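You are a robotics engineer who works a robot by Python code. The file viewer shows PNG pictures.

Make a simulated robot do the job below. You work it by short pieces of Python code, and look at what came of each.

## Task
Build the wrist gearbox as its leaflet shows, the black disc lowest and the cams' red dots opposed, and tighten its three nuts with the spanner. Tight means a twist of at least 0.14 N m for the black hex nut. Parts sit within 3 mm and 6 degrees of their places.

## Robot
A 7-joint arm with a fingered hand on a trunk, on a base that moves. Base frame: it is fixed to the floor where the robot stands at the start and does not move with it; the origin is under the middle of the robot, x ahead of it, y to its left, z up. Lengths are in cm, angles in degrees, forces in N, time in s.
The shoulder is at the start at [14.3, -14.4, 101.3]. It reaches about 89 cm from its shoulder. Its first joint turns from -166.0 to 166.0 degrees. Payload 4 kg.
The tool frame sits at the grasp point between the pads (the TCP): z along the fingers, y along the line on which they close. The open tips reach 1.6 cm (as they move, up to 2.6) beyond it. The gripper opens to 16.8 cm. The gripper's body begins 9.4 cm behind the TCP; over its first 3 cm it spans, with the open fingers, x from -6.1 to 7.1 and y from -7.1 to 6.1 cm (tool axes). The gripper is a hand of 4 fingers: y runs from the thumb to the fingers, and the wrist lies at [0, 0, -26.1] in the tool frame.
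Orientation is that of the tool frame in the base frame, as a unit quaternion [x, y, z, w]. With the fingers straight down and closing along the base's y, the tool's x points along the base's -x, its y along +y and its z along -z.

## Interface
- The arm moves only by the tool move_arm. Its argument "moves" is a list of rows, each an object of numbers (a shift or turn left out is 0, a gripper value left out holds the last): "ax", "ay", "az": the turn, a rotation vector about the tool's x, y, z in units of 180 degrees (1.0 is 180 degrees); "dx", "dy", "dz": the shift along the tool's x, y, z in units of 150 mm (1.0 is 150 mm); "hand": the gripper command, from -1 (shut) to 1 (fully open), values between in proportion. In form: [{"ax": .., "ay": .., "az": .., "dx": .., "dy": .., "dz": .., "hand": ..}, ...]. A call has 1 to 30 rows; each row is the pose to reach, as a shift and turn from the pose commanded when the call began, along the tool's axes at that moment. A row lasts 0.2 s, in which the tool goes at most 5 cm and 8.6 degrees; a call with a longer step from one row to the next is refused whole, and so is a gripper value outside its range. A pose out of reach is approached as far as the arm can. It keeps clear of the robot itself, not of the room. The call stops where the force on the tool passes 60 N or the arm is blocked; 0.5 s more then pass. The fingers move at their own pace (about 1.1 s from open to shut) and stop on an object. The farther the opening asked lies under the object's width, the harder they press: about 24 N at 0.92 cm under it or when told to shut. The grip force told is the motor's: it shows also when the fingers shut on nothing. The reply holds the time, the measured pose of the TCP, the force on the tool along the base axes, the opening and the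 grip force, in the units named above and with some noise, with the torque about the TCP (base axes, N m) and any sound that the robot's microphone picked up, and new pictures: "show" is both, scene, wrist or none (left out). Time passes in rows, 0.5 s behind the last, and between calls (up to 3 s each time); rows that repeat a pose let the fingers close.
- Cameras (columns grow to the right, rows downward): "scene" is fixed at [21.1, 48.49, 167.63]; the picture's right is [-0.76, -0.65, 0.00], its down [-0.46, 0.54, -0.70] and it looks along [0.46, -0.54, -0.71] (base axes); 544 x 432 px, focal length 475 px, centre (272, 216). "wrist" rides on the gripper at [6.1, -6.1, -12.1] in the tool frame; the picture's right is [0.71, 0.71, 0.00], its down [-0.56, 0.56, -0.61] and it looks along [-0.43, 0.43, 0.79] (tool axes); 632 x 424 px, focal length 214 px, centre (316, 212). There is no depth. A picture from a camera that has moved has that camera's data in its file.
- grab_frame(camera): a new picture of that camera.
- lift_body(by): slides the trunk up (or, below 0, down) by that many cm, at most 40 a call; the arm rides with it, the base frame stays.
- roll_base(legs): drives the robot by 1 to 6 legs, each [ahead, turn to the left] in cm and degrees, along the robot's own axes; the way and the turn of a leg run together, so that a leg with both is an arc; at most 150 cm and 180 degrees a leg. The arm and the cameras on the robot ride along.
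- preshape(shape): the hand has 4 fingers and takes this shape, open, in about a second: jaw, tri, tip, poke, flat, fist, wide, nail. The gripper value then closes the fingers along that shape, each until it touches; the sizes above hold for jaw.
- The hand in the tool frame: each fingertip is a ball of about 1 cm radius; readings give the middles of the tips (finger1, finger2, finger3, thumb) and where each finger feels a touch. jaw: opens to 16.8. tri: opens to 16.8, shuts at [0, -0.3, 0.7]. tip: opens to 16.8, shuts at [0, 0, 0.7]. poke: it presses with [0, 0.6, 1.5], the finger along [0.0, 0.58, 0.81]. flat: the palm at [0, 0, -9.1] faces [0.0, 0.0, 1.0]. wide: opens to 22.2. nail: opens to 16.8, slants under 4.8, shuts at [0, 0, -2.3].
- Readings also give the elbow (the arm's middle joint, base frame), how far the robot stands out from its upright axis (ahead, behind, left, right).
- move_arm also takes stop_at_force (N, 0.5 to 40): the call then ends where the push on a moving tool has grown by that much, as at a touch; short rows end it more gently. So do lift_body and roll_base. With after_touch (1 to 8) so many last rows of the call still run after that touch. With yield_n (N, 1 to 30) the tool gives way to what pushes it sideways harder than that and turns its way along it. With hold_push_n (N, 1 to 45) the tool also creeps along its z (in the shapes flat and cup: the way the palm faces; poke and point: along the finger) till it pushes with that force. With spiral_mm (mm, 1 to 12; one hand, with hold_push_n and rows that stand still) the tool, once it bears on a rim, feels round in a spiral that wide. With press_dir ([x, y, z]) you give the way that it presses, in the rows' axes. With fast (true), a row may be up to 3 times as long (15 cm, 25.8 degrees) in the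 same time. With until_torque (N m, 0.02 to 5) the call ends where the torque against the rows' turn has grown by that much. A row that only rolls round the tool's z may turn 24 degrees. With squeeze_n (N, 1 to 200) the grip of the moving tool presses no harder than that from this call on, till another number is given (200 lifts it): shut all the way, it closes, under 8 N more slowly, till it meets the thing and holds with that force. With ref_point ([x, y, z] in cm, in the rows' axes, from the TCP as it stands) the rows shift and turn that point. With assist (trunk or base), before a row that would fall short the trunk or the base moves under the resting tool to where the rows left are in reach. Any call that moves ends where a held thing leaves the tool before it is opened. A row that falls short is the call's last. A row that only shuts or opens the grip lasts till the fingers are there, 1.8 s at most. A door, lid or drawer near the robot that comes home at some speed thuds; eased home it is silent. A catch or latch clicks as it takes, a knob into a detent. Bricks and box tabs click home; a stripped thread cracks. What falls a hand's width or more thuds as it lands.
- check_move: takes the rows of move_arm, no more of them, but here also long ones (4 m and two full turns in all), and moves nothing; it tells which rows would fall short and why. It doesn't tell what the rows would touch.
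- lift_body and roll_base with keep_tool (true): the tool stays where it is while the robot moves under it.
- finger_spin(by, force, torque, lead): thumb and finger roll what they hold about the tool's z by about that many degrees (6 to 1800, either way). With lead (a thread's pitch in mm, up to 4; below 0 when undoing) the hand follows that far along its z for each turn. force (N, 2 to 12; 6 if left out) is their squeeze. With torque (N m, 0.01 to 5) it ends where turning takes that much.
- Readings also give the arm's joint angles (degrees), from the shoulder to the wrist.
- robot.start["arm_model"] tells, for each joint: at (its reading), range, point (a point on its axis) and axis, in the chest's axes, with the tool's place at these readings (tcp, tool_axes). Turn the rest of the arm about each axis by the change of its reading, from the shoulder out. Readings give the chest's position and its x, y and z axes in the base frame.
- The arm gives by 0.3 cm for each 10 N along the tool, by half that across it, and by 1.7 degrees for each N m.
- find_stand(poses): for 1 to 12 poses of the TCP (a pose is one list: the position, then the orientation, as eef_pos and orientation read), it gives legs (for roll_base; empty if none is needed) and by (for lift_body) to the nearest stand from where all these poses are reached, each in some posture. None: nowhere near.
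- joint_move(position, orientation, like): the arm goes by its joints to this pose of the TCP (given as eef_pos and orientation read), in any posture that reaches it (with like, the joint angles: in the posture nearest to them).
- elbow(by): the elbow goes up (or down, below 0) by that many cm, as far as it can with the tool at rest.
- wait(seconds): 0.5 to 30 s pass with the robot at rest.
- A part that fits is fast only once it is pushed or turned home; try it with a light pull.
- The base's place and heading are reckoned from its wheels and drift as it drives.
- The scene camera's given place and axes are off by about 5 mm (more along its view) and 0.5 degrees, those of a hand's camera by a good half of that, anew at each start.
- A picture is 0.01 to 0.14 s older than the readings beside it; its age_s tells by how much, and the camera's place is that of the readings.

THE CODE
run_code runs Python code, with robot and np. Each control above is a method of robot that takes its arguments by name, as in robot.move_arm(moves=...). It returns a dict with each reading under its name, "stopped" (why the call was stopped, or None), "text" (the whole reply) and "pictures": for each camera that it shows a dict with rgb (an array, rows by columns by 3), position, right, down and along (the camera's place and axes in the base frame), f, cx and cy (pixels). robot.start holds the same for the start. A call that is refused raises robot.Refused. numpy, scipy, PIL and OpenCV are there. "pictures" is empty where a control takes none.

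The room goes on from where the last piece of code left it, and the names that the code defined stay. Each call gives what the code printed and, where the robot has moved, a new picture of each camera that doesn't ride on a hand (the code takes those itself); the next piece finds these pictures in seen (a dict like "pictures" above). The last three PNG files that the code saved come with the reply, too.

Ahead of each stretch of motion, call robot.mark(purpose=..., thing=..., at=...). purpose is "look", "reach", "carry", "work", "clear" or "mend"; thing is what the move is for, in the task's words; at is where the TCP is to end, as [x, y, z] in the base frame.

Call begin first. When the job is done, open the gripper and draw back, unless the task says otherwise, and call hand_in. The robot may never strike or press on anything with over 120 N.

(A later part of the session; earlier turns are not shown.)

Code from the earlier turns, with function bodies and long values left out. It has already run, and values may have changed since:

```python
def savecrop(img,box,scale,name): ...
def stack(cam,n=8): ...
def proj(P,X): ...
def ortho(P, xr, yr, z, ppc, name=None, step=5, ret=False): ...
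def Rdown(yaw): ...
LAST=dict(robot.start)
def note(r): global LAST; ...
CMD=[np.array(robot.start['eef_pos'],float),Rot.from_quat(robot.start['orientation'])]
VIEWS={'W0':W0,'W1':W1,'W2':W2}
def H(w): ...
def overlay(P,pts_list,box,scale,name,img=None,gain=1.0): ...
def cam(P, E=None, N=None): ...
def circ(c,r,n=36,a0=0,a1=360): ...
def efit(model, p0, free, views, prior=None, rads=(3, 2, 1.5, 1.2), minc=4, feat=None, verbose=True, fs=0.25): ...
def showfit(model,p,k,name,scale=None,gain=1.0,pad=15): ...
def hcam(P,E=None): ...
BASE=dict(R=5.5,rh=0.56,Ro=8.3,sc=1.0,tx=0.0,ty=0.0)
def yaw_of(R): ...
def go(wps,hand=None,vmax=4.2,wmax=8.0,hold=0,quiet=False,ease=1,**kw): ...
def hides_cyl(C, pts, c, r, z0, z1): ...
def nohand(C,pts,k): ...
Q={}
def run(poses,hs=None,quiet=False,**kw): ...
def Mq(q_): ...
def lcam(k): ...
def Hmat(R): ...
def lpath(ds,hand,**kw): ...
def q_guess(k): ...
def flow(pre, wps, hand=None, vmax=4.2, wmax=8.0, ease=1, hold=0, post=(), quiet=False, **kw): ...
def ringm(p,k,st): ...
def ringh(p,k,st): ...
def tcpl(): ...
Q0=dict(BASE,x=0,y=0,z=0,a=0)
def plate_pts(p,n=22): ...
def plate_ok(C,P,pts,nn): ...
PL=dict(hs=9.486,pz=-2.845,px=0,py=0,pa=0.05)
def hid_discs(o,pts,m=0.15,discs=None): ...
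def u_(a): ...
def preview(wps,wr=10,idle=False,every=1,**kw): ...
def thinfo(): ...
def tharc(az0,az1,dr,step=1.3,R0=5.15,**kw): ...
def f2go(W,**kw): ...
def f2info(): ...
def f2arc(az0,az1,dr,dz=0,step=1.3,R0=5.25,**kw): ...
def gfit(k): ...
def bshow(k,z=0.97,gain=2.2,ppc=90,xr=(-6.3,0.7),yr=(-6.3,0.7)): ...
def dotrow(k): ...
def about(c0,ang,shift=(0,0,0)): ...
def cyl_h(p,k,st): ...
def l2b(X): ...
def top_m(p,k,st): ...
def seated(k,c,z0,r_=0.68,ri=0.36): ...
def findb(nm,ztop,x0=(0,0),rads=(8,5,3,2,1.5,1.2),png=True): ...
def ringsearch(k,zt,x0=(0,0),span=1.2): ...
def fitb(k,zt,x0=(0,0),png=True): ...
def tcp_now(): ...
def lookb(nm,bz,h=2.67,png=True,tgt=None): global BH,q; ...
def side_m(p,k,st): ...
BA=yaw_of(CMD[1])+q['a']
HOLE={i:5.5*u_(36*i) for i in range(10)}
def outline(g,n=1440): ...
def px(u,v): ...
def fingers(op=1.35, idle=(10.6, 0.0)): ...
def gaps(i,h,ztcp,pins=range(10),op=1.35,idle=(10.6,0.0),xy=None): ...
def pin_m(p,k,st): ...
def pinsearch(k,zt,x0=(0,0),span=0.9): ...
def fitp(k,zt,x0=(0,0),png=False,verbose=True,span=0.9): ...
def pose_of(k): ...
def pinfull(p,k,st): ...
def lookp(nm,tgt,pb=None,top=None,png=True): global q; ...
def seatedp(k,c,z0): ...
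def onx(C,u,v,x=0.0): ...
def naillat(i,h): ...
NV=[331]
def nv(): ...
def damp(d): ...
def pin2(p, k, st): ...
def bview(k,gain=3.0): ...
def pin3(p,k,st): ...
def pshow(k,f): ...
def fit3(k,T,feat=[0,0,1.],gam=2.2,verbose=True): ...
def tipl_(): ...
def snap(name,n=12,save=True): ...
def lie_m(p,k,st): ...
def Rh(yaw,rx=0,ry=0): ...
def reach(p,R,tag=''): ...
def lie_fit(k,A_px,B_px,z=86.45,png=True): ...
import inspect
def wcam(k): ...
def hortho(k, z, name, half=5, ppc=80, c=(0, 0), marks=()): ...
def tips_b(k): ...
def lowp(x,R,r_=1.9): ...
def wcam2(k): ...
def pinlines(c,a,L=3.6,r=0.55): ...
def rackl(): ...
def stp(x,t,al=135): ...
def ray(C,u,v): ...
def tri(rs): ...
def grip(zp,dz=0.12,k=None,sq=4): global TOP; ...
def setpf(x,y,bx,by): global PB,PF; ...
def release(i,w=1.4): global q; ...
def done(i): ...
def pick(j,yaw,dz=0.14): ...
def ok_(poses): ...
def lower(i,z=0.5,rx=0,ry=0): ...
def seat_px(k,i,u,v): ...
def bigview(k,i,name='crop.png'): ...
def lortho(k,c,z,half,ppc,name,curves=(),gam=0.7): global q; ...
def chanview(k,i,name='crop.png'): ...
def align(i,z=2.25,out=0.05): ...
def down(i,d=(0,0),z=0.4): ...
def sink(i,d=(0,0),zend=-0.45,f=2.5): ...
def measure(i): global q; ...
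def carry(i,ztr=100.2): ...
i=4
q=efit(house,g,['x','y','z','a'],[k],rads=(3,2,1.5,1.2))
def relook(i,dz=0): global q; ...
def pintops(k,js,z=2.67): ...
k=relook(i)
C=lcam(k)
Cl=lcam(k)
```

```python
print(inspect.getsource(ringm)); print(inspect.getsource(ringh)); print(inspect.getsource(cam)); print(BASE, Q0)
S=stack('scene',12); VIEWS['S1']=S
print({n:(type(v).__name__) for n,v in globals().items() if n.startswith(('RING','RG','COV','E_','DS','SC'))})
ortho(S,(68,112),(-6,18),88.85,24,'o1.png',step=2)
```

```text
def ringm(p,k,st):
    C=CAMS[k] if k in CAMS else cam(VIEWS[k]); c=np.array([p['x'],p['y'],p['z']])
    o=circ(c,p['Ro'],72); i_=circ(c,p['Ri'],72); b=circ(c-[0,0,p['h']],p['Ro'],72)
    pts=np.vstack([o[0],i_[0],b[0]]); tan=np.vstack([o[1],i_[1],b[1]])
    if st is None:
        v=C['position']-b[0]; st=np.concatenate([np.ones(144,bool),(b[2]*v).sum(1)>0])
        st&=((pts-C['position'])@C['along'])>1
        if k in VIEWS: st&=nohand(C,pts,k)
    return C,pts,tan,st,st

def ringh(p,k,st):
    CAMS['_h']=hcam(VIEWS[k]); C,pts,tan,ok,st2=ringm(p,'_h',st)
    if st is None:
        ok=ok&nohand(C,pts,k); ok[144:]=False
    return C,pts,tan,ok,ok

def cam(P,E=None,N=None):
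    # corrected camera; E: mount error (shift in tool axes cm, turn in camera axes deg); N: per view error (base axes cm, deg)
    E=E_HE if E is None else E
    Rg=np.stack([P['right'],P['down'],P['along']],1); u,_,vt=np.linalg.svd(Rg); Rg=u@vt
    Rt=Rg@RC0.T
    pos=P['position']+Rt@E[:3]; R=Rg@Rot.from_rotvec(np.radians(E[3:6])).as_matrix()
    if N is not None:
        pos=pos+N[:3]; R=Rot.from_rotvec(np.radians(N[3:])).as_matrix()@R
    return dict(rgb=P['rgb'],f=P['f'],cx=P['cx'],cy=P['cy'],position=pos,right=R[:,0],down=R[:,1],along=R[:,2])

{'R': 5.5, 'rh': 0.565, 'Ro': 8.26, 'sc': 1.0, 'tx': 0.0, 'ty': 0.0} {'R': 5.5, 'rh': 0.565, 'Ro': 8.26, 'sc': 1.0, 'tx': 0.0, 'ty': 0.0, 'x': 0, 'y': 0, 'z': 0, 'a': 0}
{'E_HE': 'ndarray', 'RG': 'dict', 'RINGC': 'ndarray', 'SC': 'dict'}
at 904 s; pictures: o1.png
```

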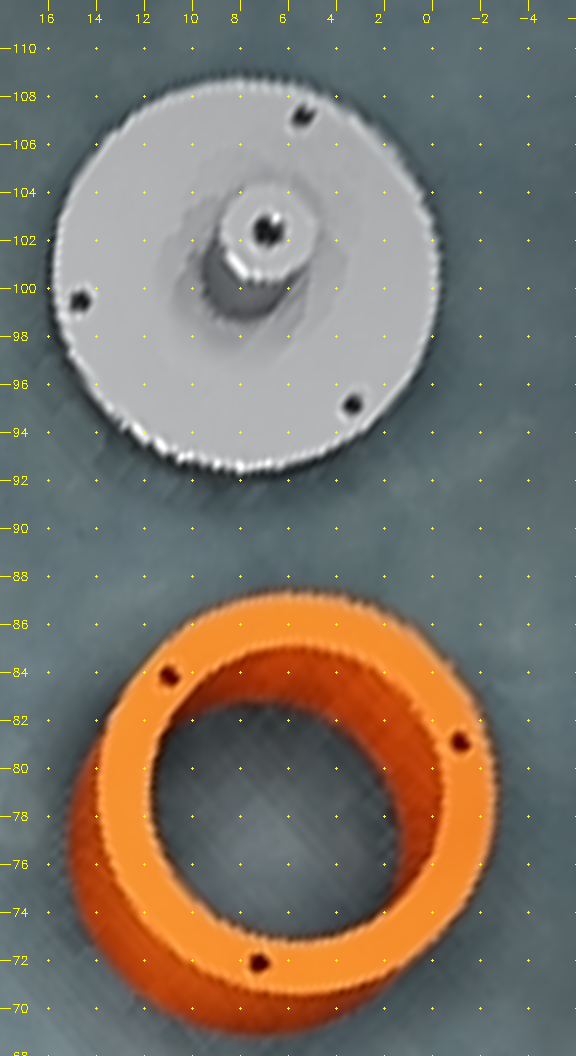

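```python
RINGC=np.array([78.4,5.1,88.85]); RY=62.5
robot.mark(purpose='reach',thing='ring',at=[78.4,5.1,88.3])
p0=CMD[0].copy(); y0=yaw_of(CMD[1])
pre=[(p0+[0,0,0.5],CMD[1]),(p0+[0,0,1.7],CMD[1]),(p0+[0,0,3.3],Rdown(y0))]
wps=[(np.array([p0[0]+0.3,p0[1]+2,98.6]),Rdown(y0+1)),(np.array([76.2,-6,98]),Rdown(53)),(np.array([78.4,5.1,93.5]),Rdown(RY))]
r=flow(pre,wps,hand=lambda i,n:None if i<3 else H(6),vmax=4.4,squeeze_n=200)
r=note(robot.preshape(shape='wide')); print(LAST['fingertips'],LAST['grip_width'])
k=nv(); snap(k,12)
S=stack('scene',8); savecrop(S['rgb'],(180,15,340,200),6,'sc.png')
```

```text
t 906.1 pos [78.46, 5.25, 93.56] yaw 62.5 tilt 0.1 F [-0.5, -0.1, -0.2] T [-0.09, -0.01, -0.03] w 5.95 ff 0.0 stop None q [39.5, -74.5, 19.4, 103.3, 0.1, 57.1, -115.9]
    joints allow a turn about the tool's z of: [290.0, -50.0]
    stops so far: 2, the hardest at 87 N
[[12.19, -0.07, -1.11], [-0.02, 12.09, -0.98], [-12.13, -0.01, -1.16], [0.02, -12.13, -0.96]] 22.11
at 907 s; pictures: scene, wrist.png, sc.png
```

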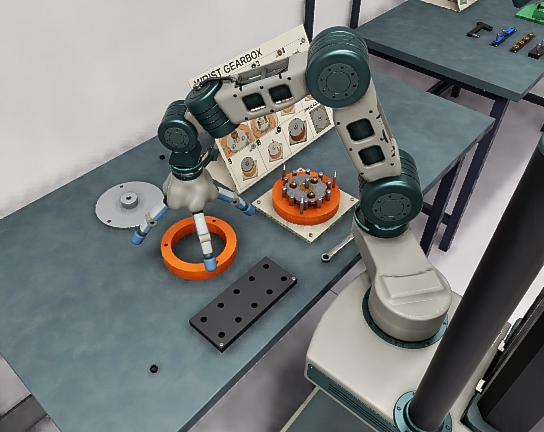

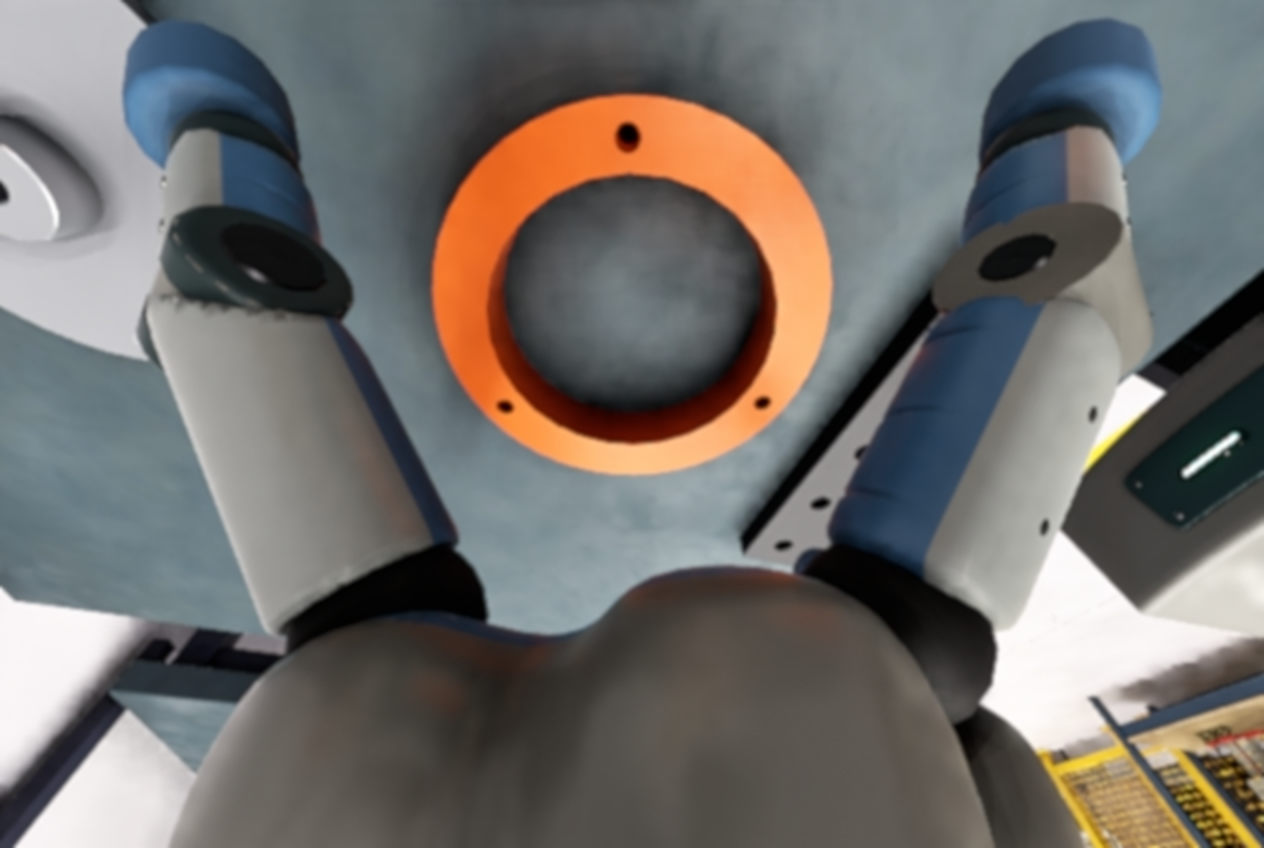

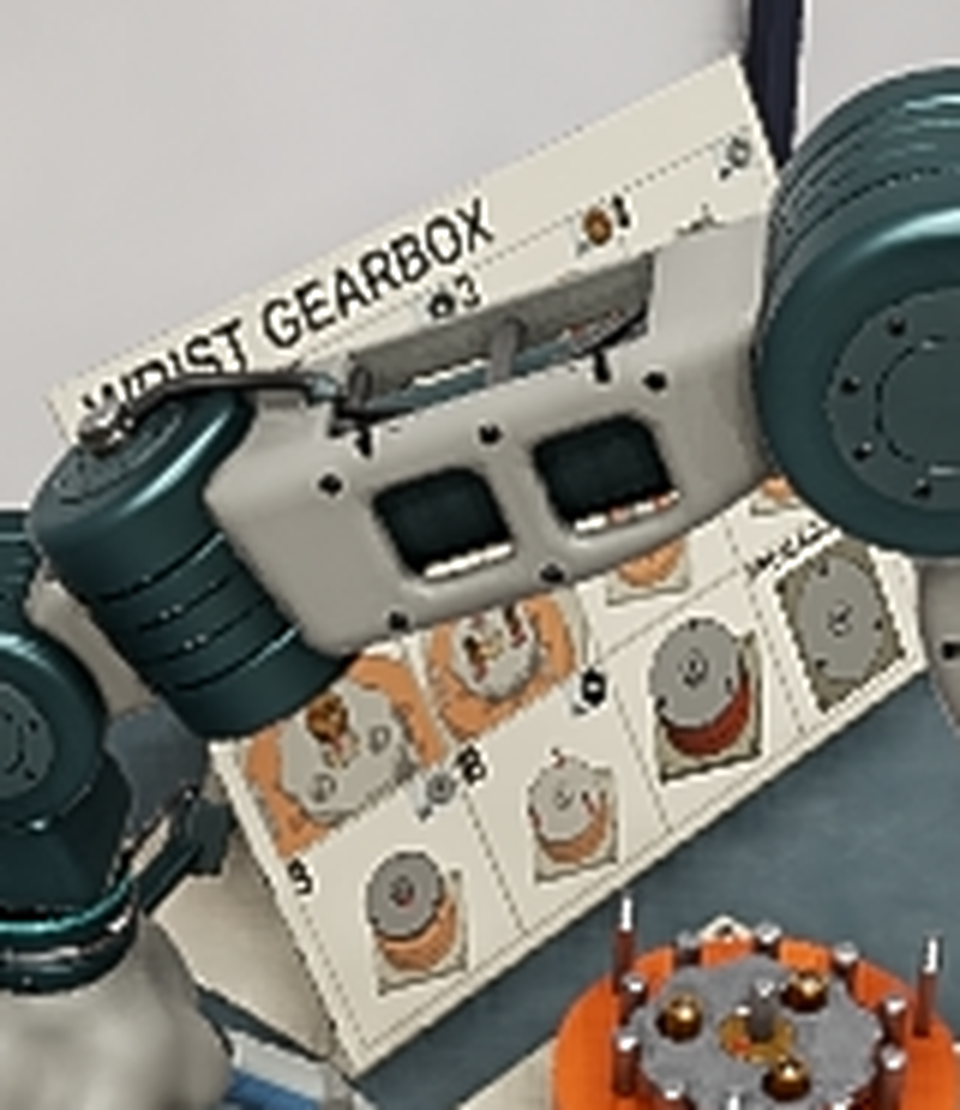

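```python
def ring3(p,k,st):
    C=hcam(VIEWS[k]); L=[circ((0,0,0),p['Ro'],72),circ((0,0,0),p['Ri'],72)]+[circ(u_(120*j)*p['Rh'],p['rh'],12) for j in range(3)]
    M=Mq(p); pts=np.vstack([l[0] for l in L])@M.T+[p['x'],p['y'],p['z']]; tan=np.vstack([l[1] for l in L])@M.T
    if st is None: st=nohand(C,pts,k)
    return C,pts,tan,st,st
z0=88.85-tcp_now()[2]
RP_=efit(ring3,dict(x=0,y=0,z=z0,a=225,tx=0,ty=0,Ro=8.26,Ri=6.08,Rh=7.2,rh=0.42),['x','y','z','a'],[k],rads=(5,3,2))
RP_=efit(ring3,RP_,['x','y','z','a','Ri','Rh','rh','tx','ty'],[k],rads=(1.5,1.2)); showfit(ring3,RP_,k,'fit.png'); print(z0)
```

```text
x=-0.206(0.003) y=-0.209(0.003) z=-4.717(0.007) a=226.225(0.101) | n [180] rms 0.27
x=-0.213(0.004) y=-0.213(0.004) z=-4.722(0.009) a=226.100(0.071) Ri=6.070(0.004) Rh=7.162(0.009) rh=0.347(0.006) tx=0.079(0.098) ty=-0.131(0.100) | n [177] rms 0.20
-4.680000000000007
at 907 s; pictures: fit.png
```

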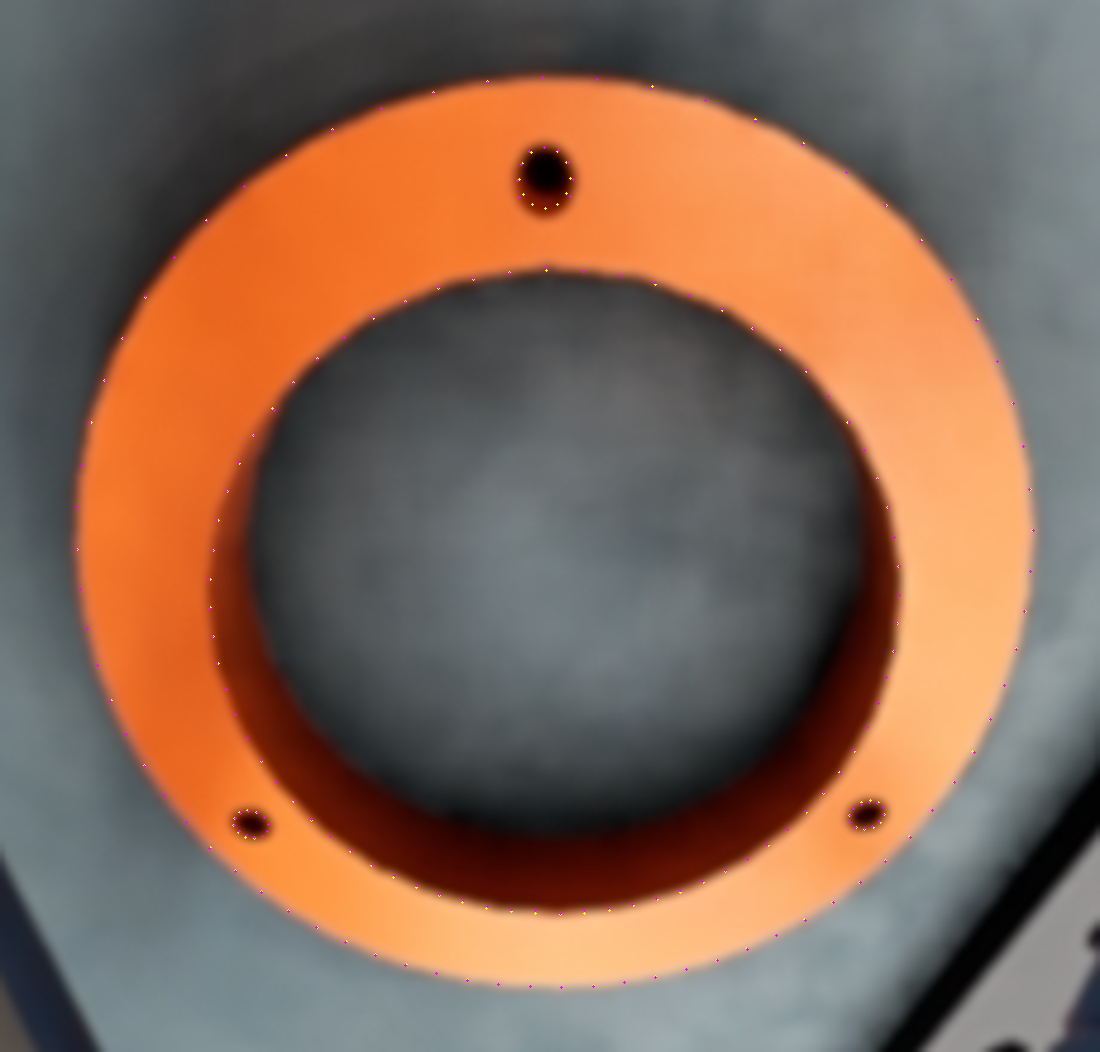

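```python
def HW(w): return float(np.clip(w/11.1-1,-1,1))
R1=Rdown(yaw_of(CMD[1])+1.1); pg=CMD[0]+Hmat(CMD[1])@np.array([-0.15,-0.24,0]); pg[2]=88.4
r=go([(pg+[0,0,2.5],R1),(pg,R1)],hand=HW(18.2),vmax=1.6); print(LAST['fingertips'],LAST.get('touch'))
k=nv(); snap(k,12)
RP_=efit(ring3,dict(RP_,x=0,y=0.1,z=88.85-tcp_now()[2],a=225,tx=0,ty=0),['x','y','z','a'],[k],rads=(5,3,2,1.2))
```

```text
t 908.4 pos [78.51, 5.09, 88.42] yaw 63.8 tilt 0.0 F [0.5, 0.2, 0.1] T [0.03, -0.01, 0.03] w 18.2 ff 0.1 stop None q [42.6, -77.6, 26.5, 104.3, 0.0, 49.2, -117.1]
    joints allow a turn about the tool's z of: [290.0, -50.0]
    stops so far: 2, the hardest at 87 N
[[10.03, 0.03, 0.34], [-0.02, 9.95, 0.27], [-10.02, 0.01, 0.31], [0.04, -10.07, 0.27]] None
x=0.019(0.003) y=-0.041(0.003) z=0.435(0.005) a=225.225(0.056) | n [150] rms 0.27
at 908 s; pictures: scene, wrist.png
```

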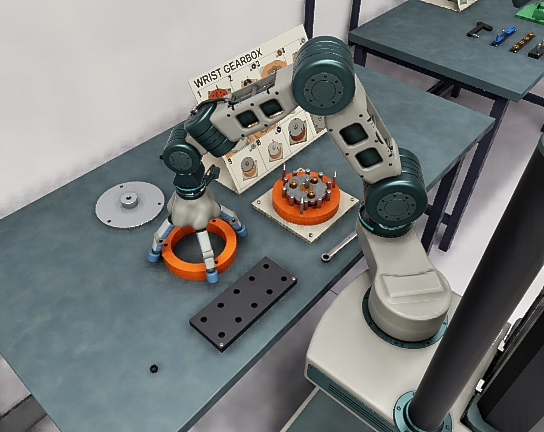

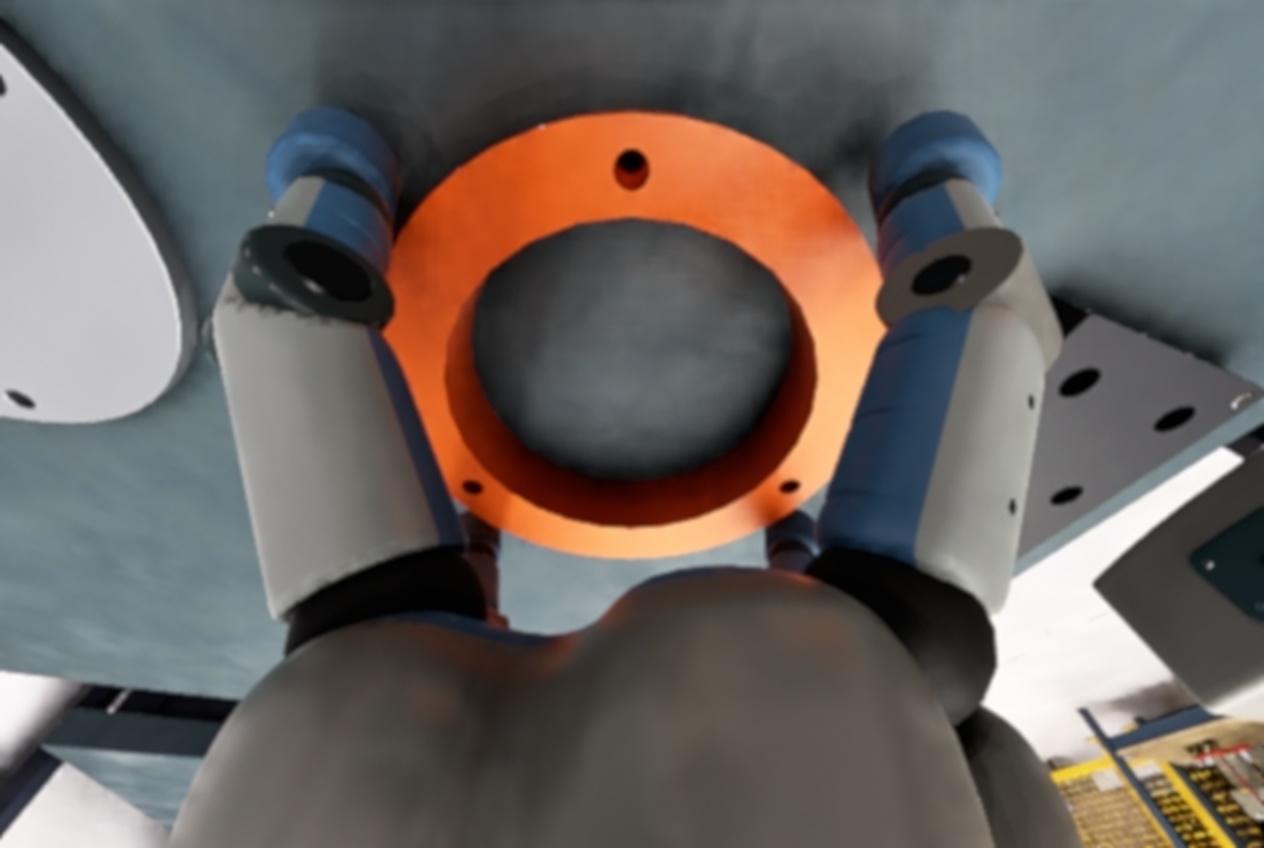

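```python
p0=CMD[0].copy(); R0=CMD[1]
r=run([(p0,R0)]*2,[-1,-1],squeeze_n=15)
T_=LAST.get('touch'); assert T_ and all(T_)
robot.mark(purpose='carry',thing='ring',at=[70.65,-22.76,92.3])
r=run([(p0+[0,0,0.5],R0),(p0+[0,0,1.3],R0),(p0+[0,0,2.3],R0)],[-1]*3)
k=nv(); snap(k,12)
RP_=efit(ring3,RP_,['x','y','z','a'],[k],rads=(4,3,2)); RP_=efit(ring3,RP_,['x','y','z','a','tx','ty'],[k],rads=(1.5,1.2))
```

```text
t 909.7 pos [78.69, 5.0, 88.47] yaw 63.8 tilt 0.1 F [2.1, 0.3, 2.2] T [0.04, 0.1, 0.0] w 16.59 ff 14.9 stop None q [42.7, -77.4, 26.4, 104.1, -0.2, 49.4, -117.1]
    mean force: [0.39, 0.16, 1.28]
    touch: [[8.36, 0.01, -0.44], [0.03, 8.19, -0.39], [-8.31, 0.05, -0.4], [0.05, -8.43, -0.39]]
    joints allow a turn about the tool's z of: [290.0, -50.0]
    stops so far: 2, the hardest at 87 N
   tips [[9.19, -0.01, 0.73], [0.01, 9.21, 0.69], [-9.29, 0.06, 0.65], [0.07, -9.28, 0.61]]
t 910.8 pos [78.52, 5.08, 90.67] yaw 63.8 tilt 0.0 F [0.5, 0.1, -6.8] T [0.0, -0.01, 0.0] w 16.58 ff 14.8 stop None q [42.1, -77.1, 23.4, 103.5, 0.0, 53.0, -117.1]
    touch: [[8.31, 0.05, -0.44], [-0.02, 8.22, -0.3], [-8.33, 0.05, -0.3], [0.0, -8.34, -0.37]]
    joints allow a turn about the tool's z of: [290.0, -50.0]
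    stops so far: 2, the hardest at 87 N
   tips [[9.19, -0.01, 0.73], [0.01, 9.21, 0.69], [-9.29, 0.06, 0.65], [0.07, -9.28, 0.61]]
x=0.015(0.004) y=-0.016(0.004) z=0.261(0.005) a=225.201(0.057) | n [147] rms 0.31
x=0.017(0.005) y=-0.017(0.004) z=0.263(0.009) a=225.203(0.059) tx=-0.013(0.079) ty=0.024(0.087) | n [140] rms 0.28
at 911 s; pictures: scene, wrist.png
```

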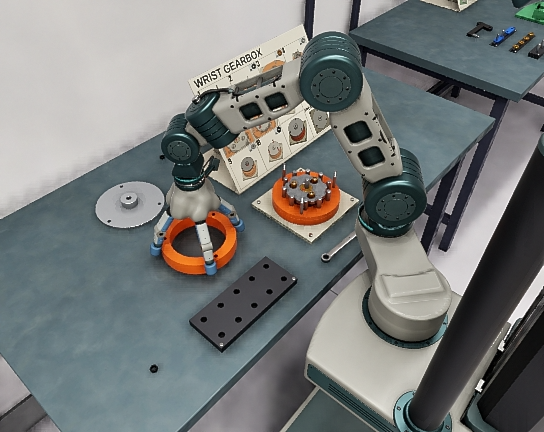

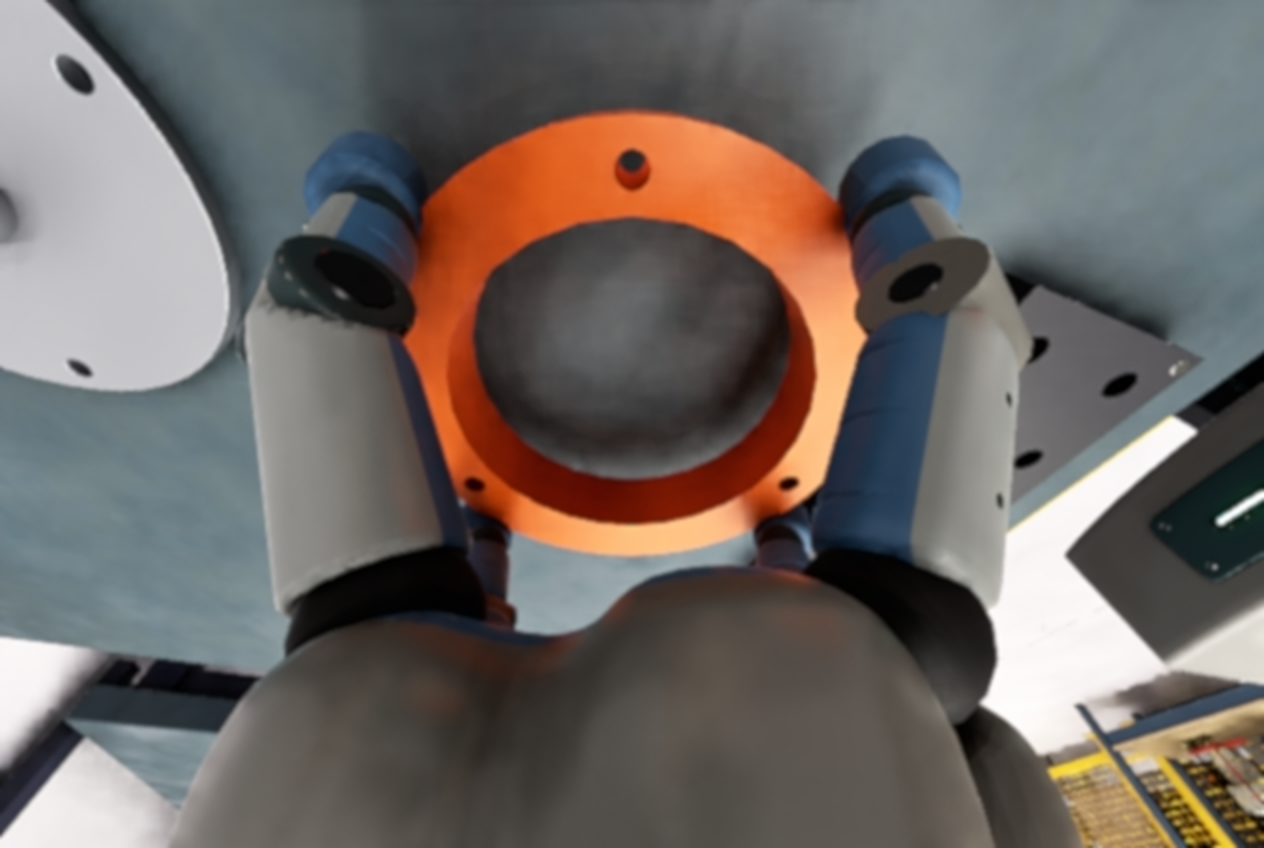

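```python
k=nv(); snap(k,12,save=False); print(VIEWS[k]['rd']['t'])
RP_=efit(ring3,RP_,['x','y','z','a','tx','ty'],[k],rads=(1.5,1.2))
# the ring's height from its inner lower edge
def ringlow(p,k,st):
    C=hcam(VIEWS[k]); o=circ((0,0,-p['h']),p['Ri'],40,-100-225+45,100-225+45); M=Mq(p); pts=o[0]@M.T+[p['x'],p['y'],p['z']]
    return C,pts,o[1]@M.T,np.ones(len(pts),bool),1
RL=efit(ringlow,dict(RP_,h=2.9),['h'],[k],rads=(3,2,1.2))
hov=l2b(np.array([0,0,5.15+0.9+RL['h']-RP_['z']])); print(hov)
yawP=105+BA-(RP_['a']-225); print(yawP)
wps=[(np.array([78.0,3.5,96.5]),Rdown(61)),(np.array([76.0,-3,99.3]),Rdown(50)),(hov+[0.4,1.5,0.5],Rdown(yawP+2)),(hov,Rdown(yawP))]
preview(wps,wr=17,vmax=3.2,wmax=6,every=2)
```

```text
910.8
x=0.018(0.005) y=-0.015(0.004) z=0.260(0.009) a=225.211(0.059) tx=0.010(0.079) ty=0.007(0.086) | n [138] rms 0.27
h=2.730(0.008) | n [40] rms 0.24
[ 70.65 -22.76  98.34]
14.081209910839618
[78.4  4.5 92.2] [  42.  -77.   21.  104.    0.   55. -117.] e 0.00 clr 12.5 knuckle wall 31.3 low 94.4
[77.5  2.  97.2] [  42.  -74.   12.  106.    0.   62. -115.] e 0.00 clr 10.9 knuckle wall 32.5 low 99.4
[75.9 -3.5 99.1] [  42.  -68.    2.  114.   -0.   64. -112.] e 0.00 clr 9.0 knuckle wall 35.1 low 101.3
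[74.2 -9.5 99.1] [  42.  -58.   -6.  123.   -0.   63. -110.] e 0.00 clr 10.9 knuckle wall 36.4 low 101.3
[ 72.6 -15.4  99. ] [  42.  -46.  -12.  129.   -0.   63. -111.] e 0.00 clr 10.2 knuckle wall 37.1 low 101.2
[ 71.  -21.3  98.6] [  42.  -33.  -15.  133.   -0.   62. -114.] e 0.00 clr 10.7 knuckle wall 38.0 low 100.8
at 911 s; pictures: none, as the robot has not moved
```

```python
hov[2]=98.5; wps[-1]=(hov,Rdown(yawP))
r=go(wps,hand=-1,vmax=3.2,wmax=6); print(LAST.get('touch'))
k=nv(); snap(k,16)
RP_=efit(ring3,RP_,['x','y','z','a','tx','ty'],[k],rads=(3,2,1.5,1.2))
```

```text
t 913.7 pos [70.88, -22.9, 98.37] yaw 14.5 tilt 0.4 F [-0.3, -0.8, -8.4] T [-0.01, -0.01, 0.03] w 16.57 ff 15.2 stop None q [68.3, -65.8, -2.2, 120.2, -0.4, 62.2, -104.9]
    touch: [[8.28, 0.06, -0.22], [0.0, 8.2, -0.3], [-8.35, -0.03, -0.34], [-0.02, -8.41, -0.44]]
    joints allow a turn about the tool's z of: [290.0, -70.0]
    stops so far: 2, the hardest at 87 N
[[8.28, 0.06, -0.22], [0.0, 8.2, -0.3], [-8.35, -0.03, -0.34], [-0.02, -8.41, -0.44]]
x=0.006(0.005) y=-0.047(0.004) z=0.273(0.008) a=225.202(0.056) tx=-0.416(0.068) ty=0.239(0.081) | n [133] rms 0.25
at 914 s; pictures: scene, wrist.png
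```

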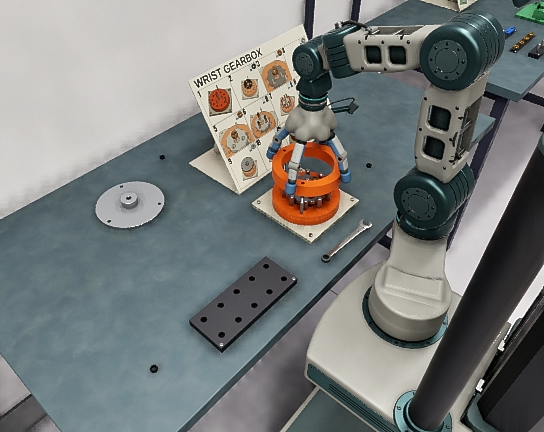

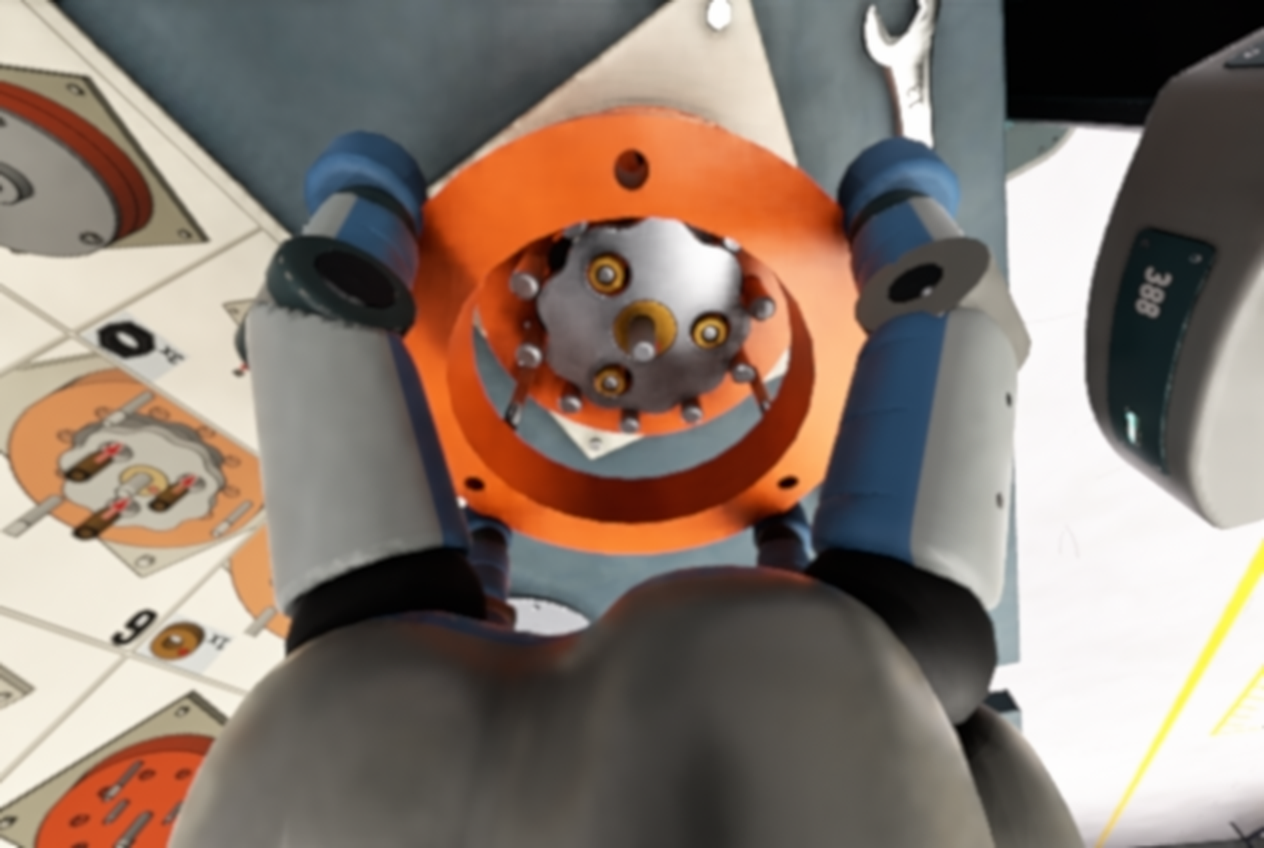

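```python
def ring_hides(C,pts,R_,h=2.85,m=0.25):
    M=Mq(R_); c=np.array([R_['x'],R_['y'],R_['z']]); o=M.T@(C['position']-c); X=(pts-c)@M; hid=np.zeros(len(pts),bool)
    for z in np.linspace(0,-h,7):
        s=(z-o[2])/(X[:,2]-o[2]); Y=o+s[:,None]*(X-o); r_=np.hypot(Y[:,0],Y[:,1]); hid|=(s<1)&(r_>R_['Ri']-m)&(r_<R_['Ro']+m)
    return hid
def studs_pts(C,p,z0=0.6,z1=4.9,n=12):
    M=Mq(p); c=np.array([p['x'],p['y'],p['z']]); o=M.T@(C['position']-c); P_=[]
    for a_ in (90,210,330):
        s=u_(a_)*p['Rs']; v=(o-s)*[1,1,0]; n_=np.cross([0,0,1.],v/np.linalg.norm(v))
        for sg in (-1,1): P_.append(s+sg*n_*p['rs']+np.linspace(z0,z1,n)[:,None]*[0,0,1.])
    P_=np.vstack(P_); return P_,np.tile([0,0,1.],(len(P_),1))
def inner(p,k,st):
    P=VIEWS[k]; C=hcam(P); M=Mq(p); c=np.array([p['x'],p['y'],p['z']])
    L=[circ((*HOLE[j][:2],p['zp']),p['rp'],14)[:2] for j in range(10)]+[circ((0,0,p['zs']),p['rsh'],14)[:2],circ((0,0,0),p['Ro'],90)[:2]]
    b_,tb_,nb=plate_pts(PL); L+=[(b_,tb_),studs_pts(C,p)]
    pts=np.vstack([l[0] for l in L])@M.T+c; tan=np.vstack([l[1] for l in L])@M.T
    if st is None:
        st=~ring_hides(C,pts,RP_)&nohand(C,pts,k); n0=154+90; o=M.T@(C['position']-c); pl=(pts-c)@M
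        st[n0:n0+len(b_)]&=plate_ok(C,P,pts[n0:n0+len(b_)],nb@M.T)&~hides_cyl(dict(position=o),pl[n0:n0+len(b_)],(0,0),8.5,-2.85,0)
        for j in range(10): st[154:]&=~hides_cyl(dict(position=o),pl[154:],HOLE[j][:2],0.75,0,2.85)
        st[154:n0]&=~hid_discs(o,pl[154:n0])
    return C,pts,tan,st,st
def fit_inner(k,g=None,png=True):
    global q
    g=dict(q_guess(k),zp=2.7,rp=0.52,zs=4.55,rsh=0.48,Rs=7.17,rs=0.33) if g is None else g
    g=efit(inner,g,['x','y','z','a'],[k],rads=(4,3,2),verbose=False)
    q=efit(inner,g,['x','y','z','a','rp','rs'],[k],rads=(1.5,1.2)); Q[k]=q
    if png: showfit(inner,q,k,'fit.png')
    c=np.array([q['x'],q['y'],q['z']]); B=Mq(q).T@(np.array([RP_['x'],RP_['y'],RP_['z']])+Mq(RP_)@[0,0,-2.85]-c); n=Mq(q).T@Mq(RP_)[:,2]
    da=(RP_['a']-q['a']-330+60)%120-60; print('ring bottom',B.round(3),'turn %.2f'%da,'tilt',np.degrees(n[:2]).round(2),'tcp',tcpl().round(2)); return B,da,n
B,da,n=fit_inner(k)
```

```text
x=-0.204(0.005) y=0.401(0.006) z=-8.691(0.012) a=-105.003(0.044) rp=0.555(0.005) rs=0.326(0.007) | n [183] rms 0.31
ring bottom [0.43 0.34 6.11] turn 0.20 tilt [-0.15  0.4 ] tcp [0.38 0.34 8.69]
at 914 s; pictures: fit.png
```

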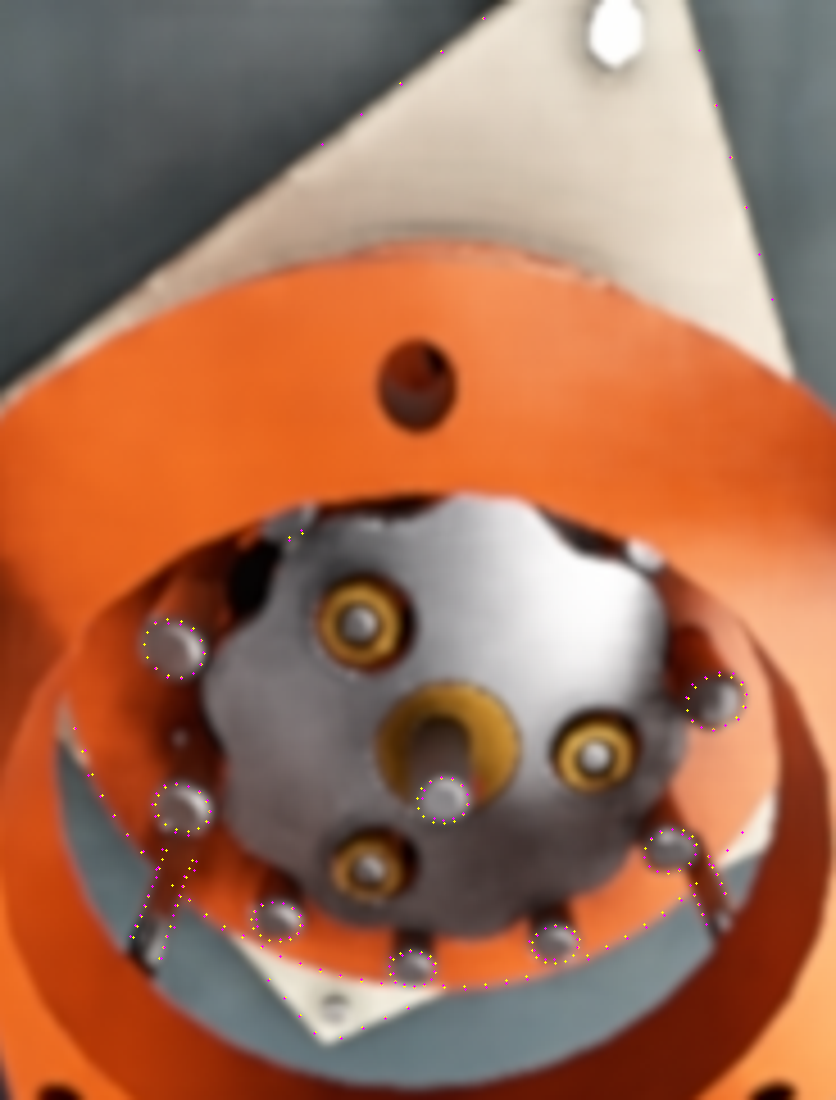

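```python
d=-B[:2]+0.07*np.sign(B[:2])
r=lpath([(*(d*0.5),-0.15,-0.1),(*(d*0.9),-0.4,-0.2),(*d,-0.62,-0.2)],-1,quiet=True); print(LAST['ft_force'],LAST['ft_torque'])
def relring(dz=0,d=(0,0),png=True):
    global RP_
    k=nv(); snap(k,16,save=False); RP_=efit(ring3,RP_,['x','y','z','a','tx','ty'],[k],rads=(2,1.5,1.2))
    g={a:b_ for a,b_ in q.items() if a!='_data'}; s=Mq(q)@np.array([d[0],d[1],dz]); g['x']-=s[0]; g['y']-=s[1]; g['z']-=s[2]
    return fit_inner(k,g,png)
B,da,n=relring(-0.62,d)
```

```text
[0.4, 0.3, -7.9] [0.0, 0.02, 0.01]
x=-0.004(0.004) y=-0.065(0.004) z=0.272(0.008) a=225.096(0.066) tx=-0.464(0.079) ty=0.096(0.082) | n [133] rms 0.24
x=-0.141(0.006) y=-0.220(0.006) z=-8.173(0.011) a=-104.591(0.048) rp=0.542(0.005) rs=0.312(0.007) | n [170] rms 0.30
ring bottom [-0.13  0.12  5.59] turn -0.31 tilt [-0.16  0.25] tcp [-0.2   0.12  8.17]
at 915 s; pictures: scene, fit.png
```

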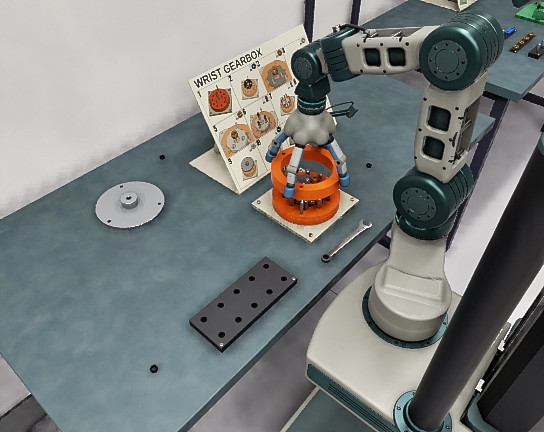

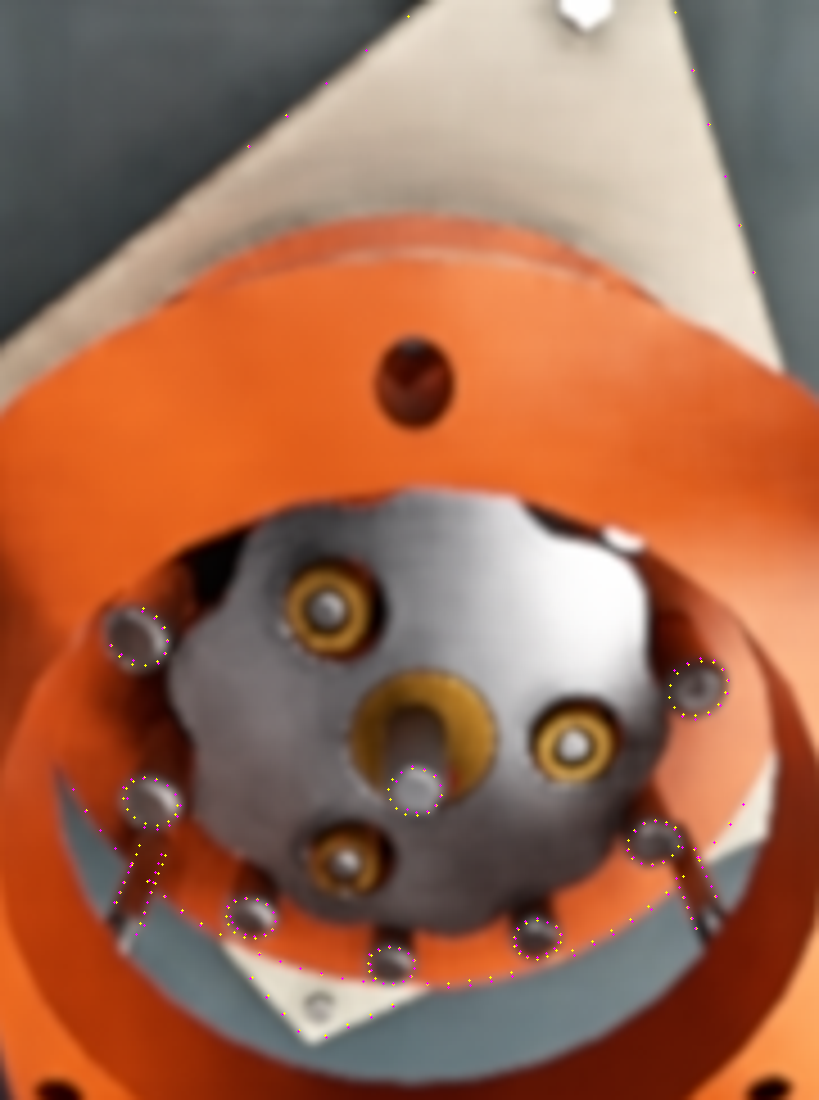

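```python
d=(0.055,-0.11)
r=lpath([(d[0],d[1],-0.15,0.1),(d[0],d[1],-0.3,0.15)],-1,quiet=True); print(LAST['ft_force'],LAST['ft_torque'])
B,da,n=relring(-0.3,d,png=False)
def holeview(k):
    C=hcam(VIEWS[k]); M=Mq(RP_); c=np.array([RP_['x'],RP_['y'],RP_['z']]); Cl=lcam(k)
    L=[proj(C,circ((7.165,0,0),0.4,30)[0]@M.T+c),proj(C,circ((7.165,0,-2.85),0.4,30)[0]@M.T+c),proj(Cl,circ(u_(330)*7.17+[0,0,5.15],0.3,24)[0])]
    overlay(C,L,(298,66,334,102),22,'crop.png',gain=2.2)
holeview('W%d'%NV[0])
```

```text
[-0.2, -0.3, -3.3] [0.04, -0.11, 0.02]
x=-0.005(0.004) y=-0.068(0.004) z=0.272(0.009) a=225.043(0.066) tx=-0.438(0.078) ty=-0.066(0.080) | n [131] rms 0.24
x=-0.051(0.005) y=-0.202(0.005) z=-8.016(0.010) a=-104.620(0.042) rp=0.539(0.005) rs=0.313(0.007) | n [173] rms 0.28
ring bottom [-0.09  0.04  5.44] turn -0.34 tilt [-0.1  0.1] tcp [-0.16  0.04  8.02]
at 916 s; pictures: scene, crop.png
```

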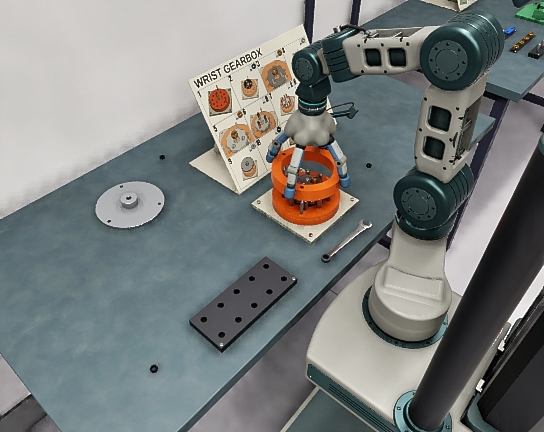

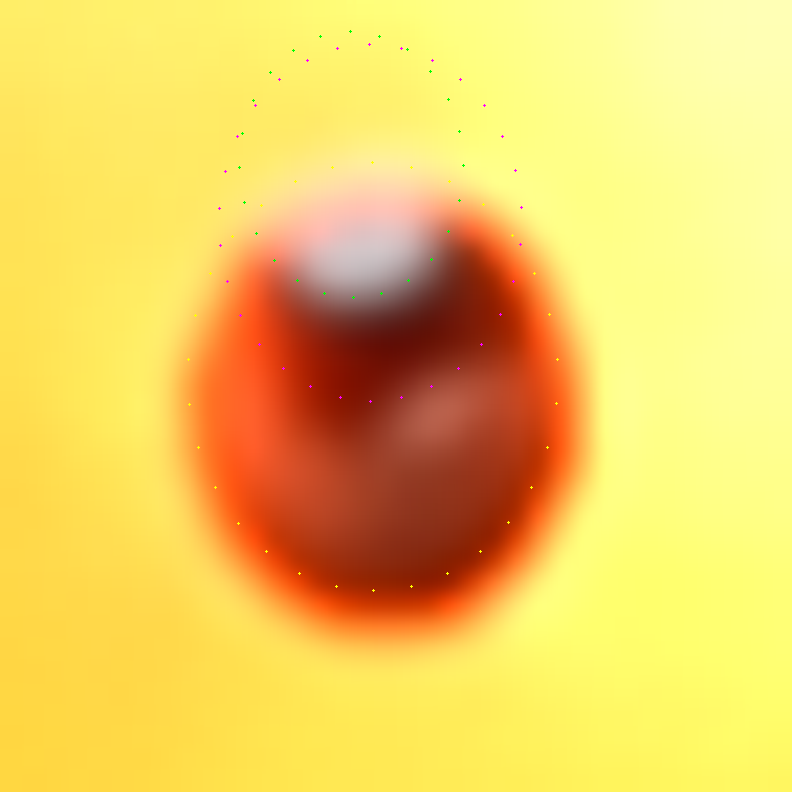

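```python
d=(0.075,-0.04)
r=lpath([(0.02,-0.01,0.12,0.1),(d[0],d[1],0.15,0.3),(d[0],d[1],0.05,0.3),(d[0],d[1],-0.08,0.3),(d[0],d[1],-0.2,0.3)],-1,quiet=True); print(LAST['ft_force'],LAST['ft_torque'])
B,da,n=relring(-0.15,d,png=False); holeview('W%d'%NV[0])
```

```text
[-1.1, -3.4, -6.9] [-0.04, 0.02, 0.0]
x=-0.017(0.004) y=-0.084(0.004) z=0.242(0.009) a=225.162(0.060) tx=-0.382(0.078) ty=0.048(0.080) | n [127] rms 0.24
x=0.056(0.005) y=-0.106(0.006) z=-7.641(0.011) a=-105.023(0.046) rp=0.535(0.005) rs=0.306(0.009) | n [167] rms 0.32
ring bottom [ 0.04 -0.05  5.03] turn 0.19 tilt [-0.07  0.22] tcp [-0.05 -0.05  7.64]
at 917 s; pictures: scene, crop.png
```

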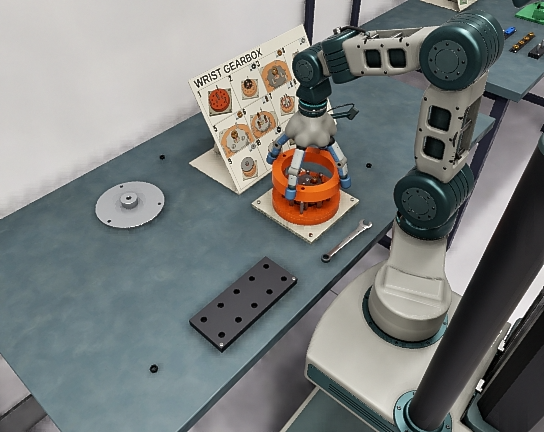

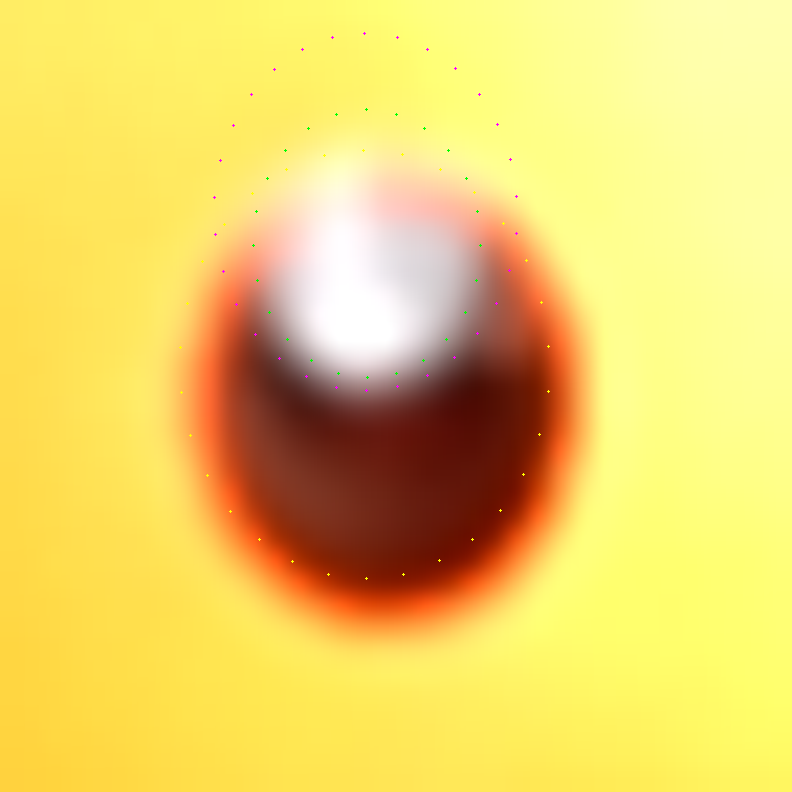

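```python
r=lpath([(0.03,0,-0.3*n) for n in range(1,8)],-1,quiet=True,stop_at_force=7); print(r['stopped'],LAST['ft_force'],LAST['ft_torque'],LAST.get('touch'))
B,da,n=relring(-2.1,(0,0),png=True)
```

```text
t 919.0 pos [70.46, -22.53, 96.3] yaw 14.5 tilt 0.2 F [-0.5, -0.2, -5.6] T [-0.07, -0.01, -0.05] w 16.66 ff 15.0 stop stopped in row 7: the force on the tool changed by as much as was asked; the commanded pose now lies on the row's line, as far along as the tool got q [68.2, -66.5, -1.1, 123.9, -0.2, 57.3, -104.3]
    touch: [[8.29, 0.07, -0.17], [-0.03, 8.19, -0.19], [-8.28, -0.08, -0.31], [0.07, -8.36, -0.22]]
    joints allow a turn about the tool's z of: [300.0, -70.0]
    stops so far: 2, the hardest at 87 N
    stopped in row 7: the force on the tool changed by as much as was asked; the commanded pose now lies on the row's line, as far along as the tool got
   tips [[9.19, -0.01, 0.73], [0.01, 9.01, 0.7], [-9.29, 0.06, 0.65], [-0.01, -9.35, 0.68]]
stopped in row 7: the force on the tool changed by as much as was asked; the commanded pose now lies on the row's line, as far along as the tool got [-0.5, -0.2, -5.6] [-0.07, -0.01, -0.05] [[8.29, 0.07, -0.17], [-0.03, 8.19, -0.19], [-8.28, -0.08, -0.31], [0.07, -8.36, -0.22]]
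x=-0.005(0.004) y=-0.079(0.004) z=0.200(0.008) a=225.203(0.056) tx=-0.343(0.078) ty=0.027(0.078) | n [134] rms 0.25
x=0.048(0.009) y=0.146(0.008) z=-5.820(0.017) a=-102.924(0.074) rp=0.492(0.006) rs=0.229(0.020) | n [57] rms 0.34
ring bottom [0.27 0.02 3.17] turn -1.87 tilt [-0.02  0.21] tcp [0.19 0.01 5.82]
at 919 s; pictures: scene, fit.png
```

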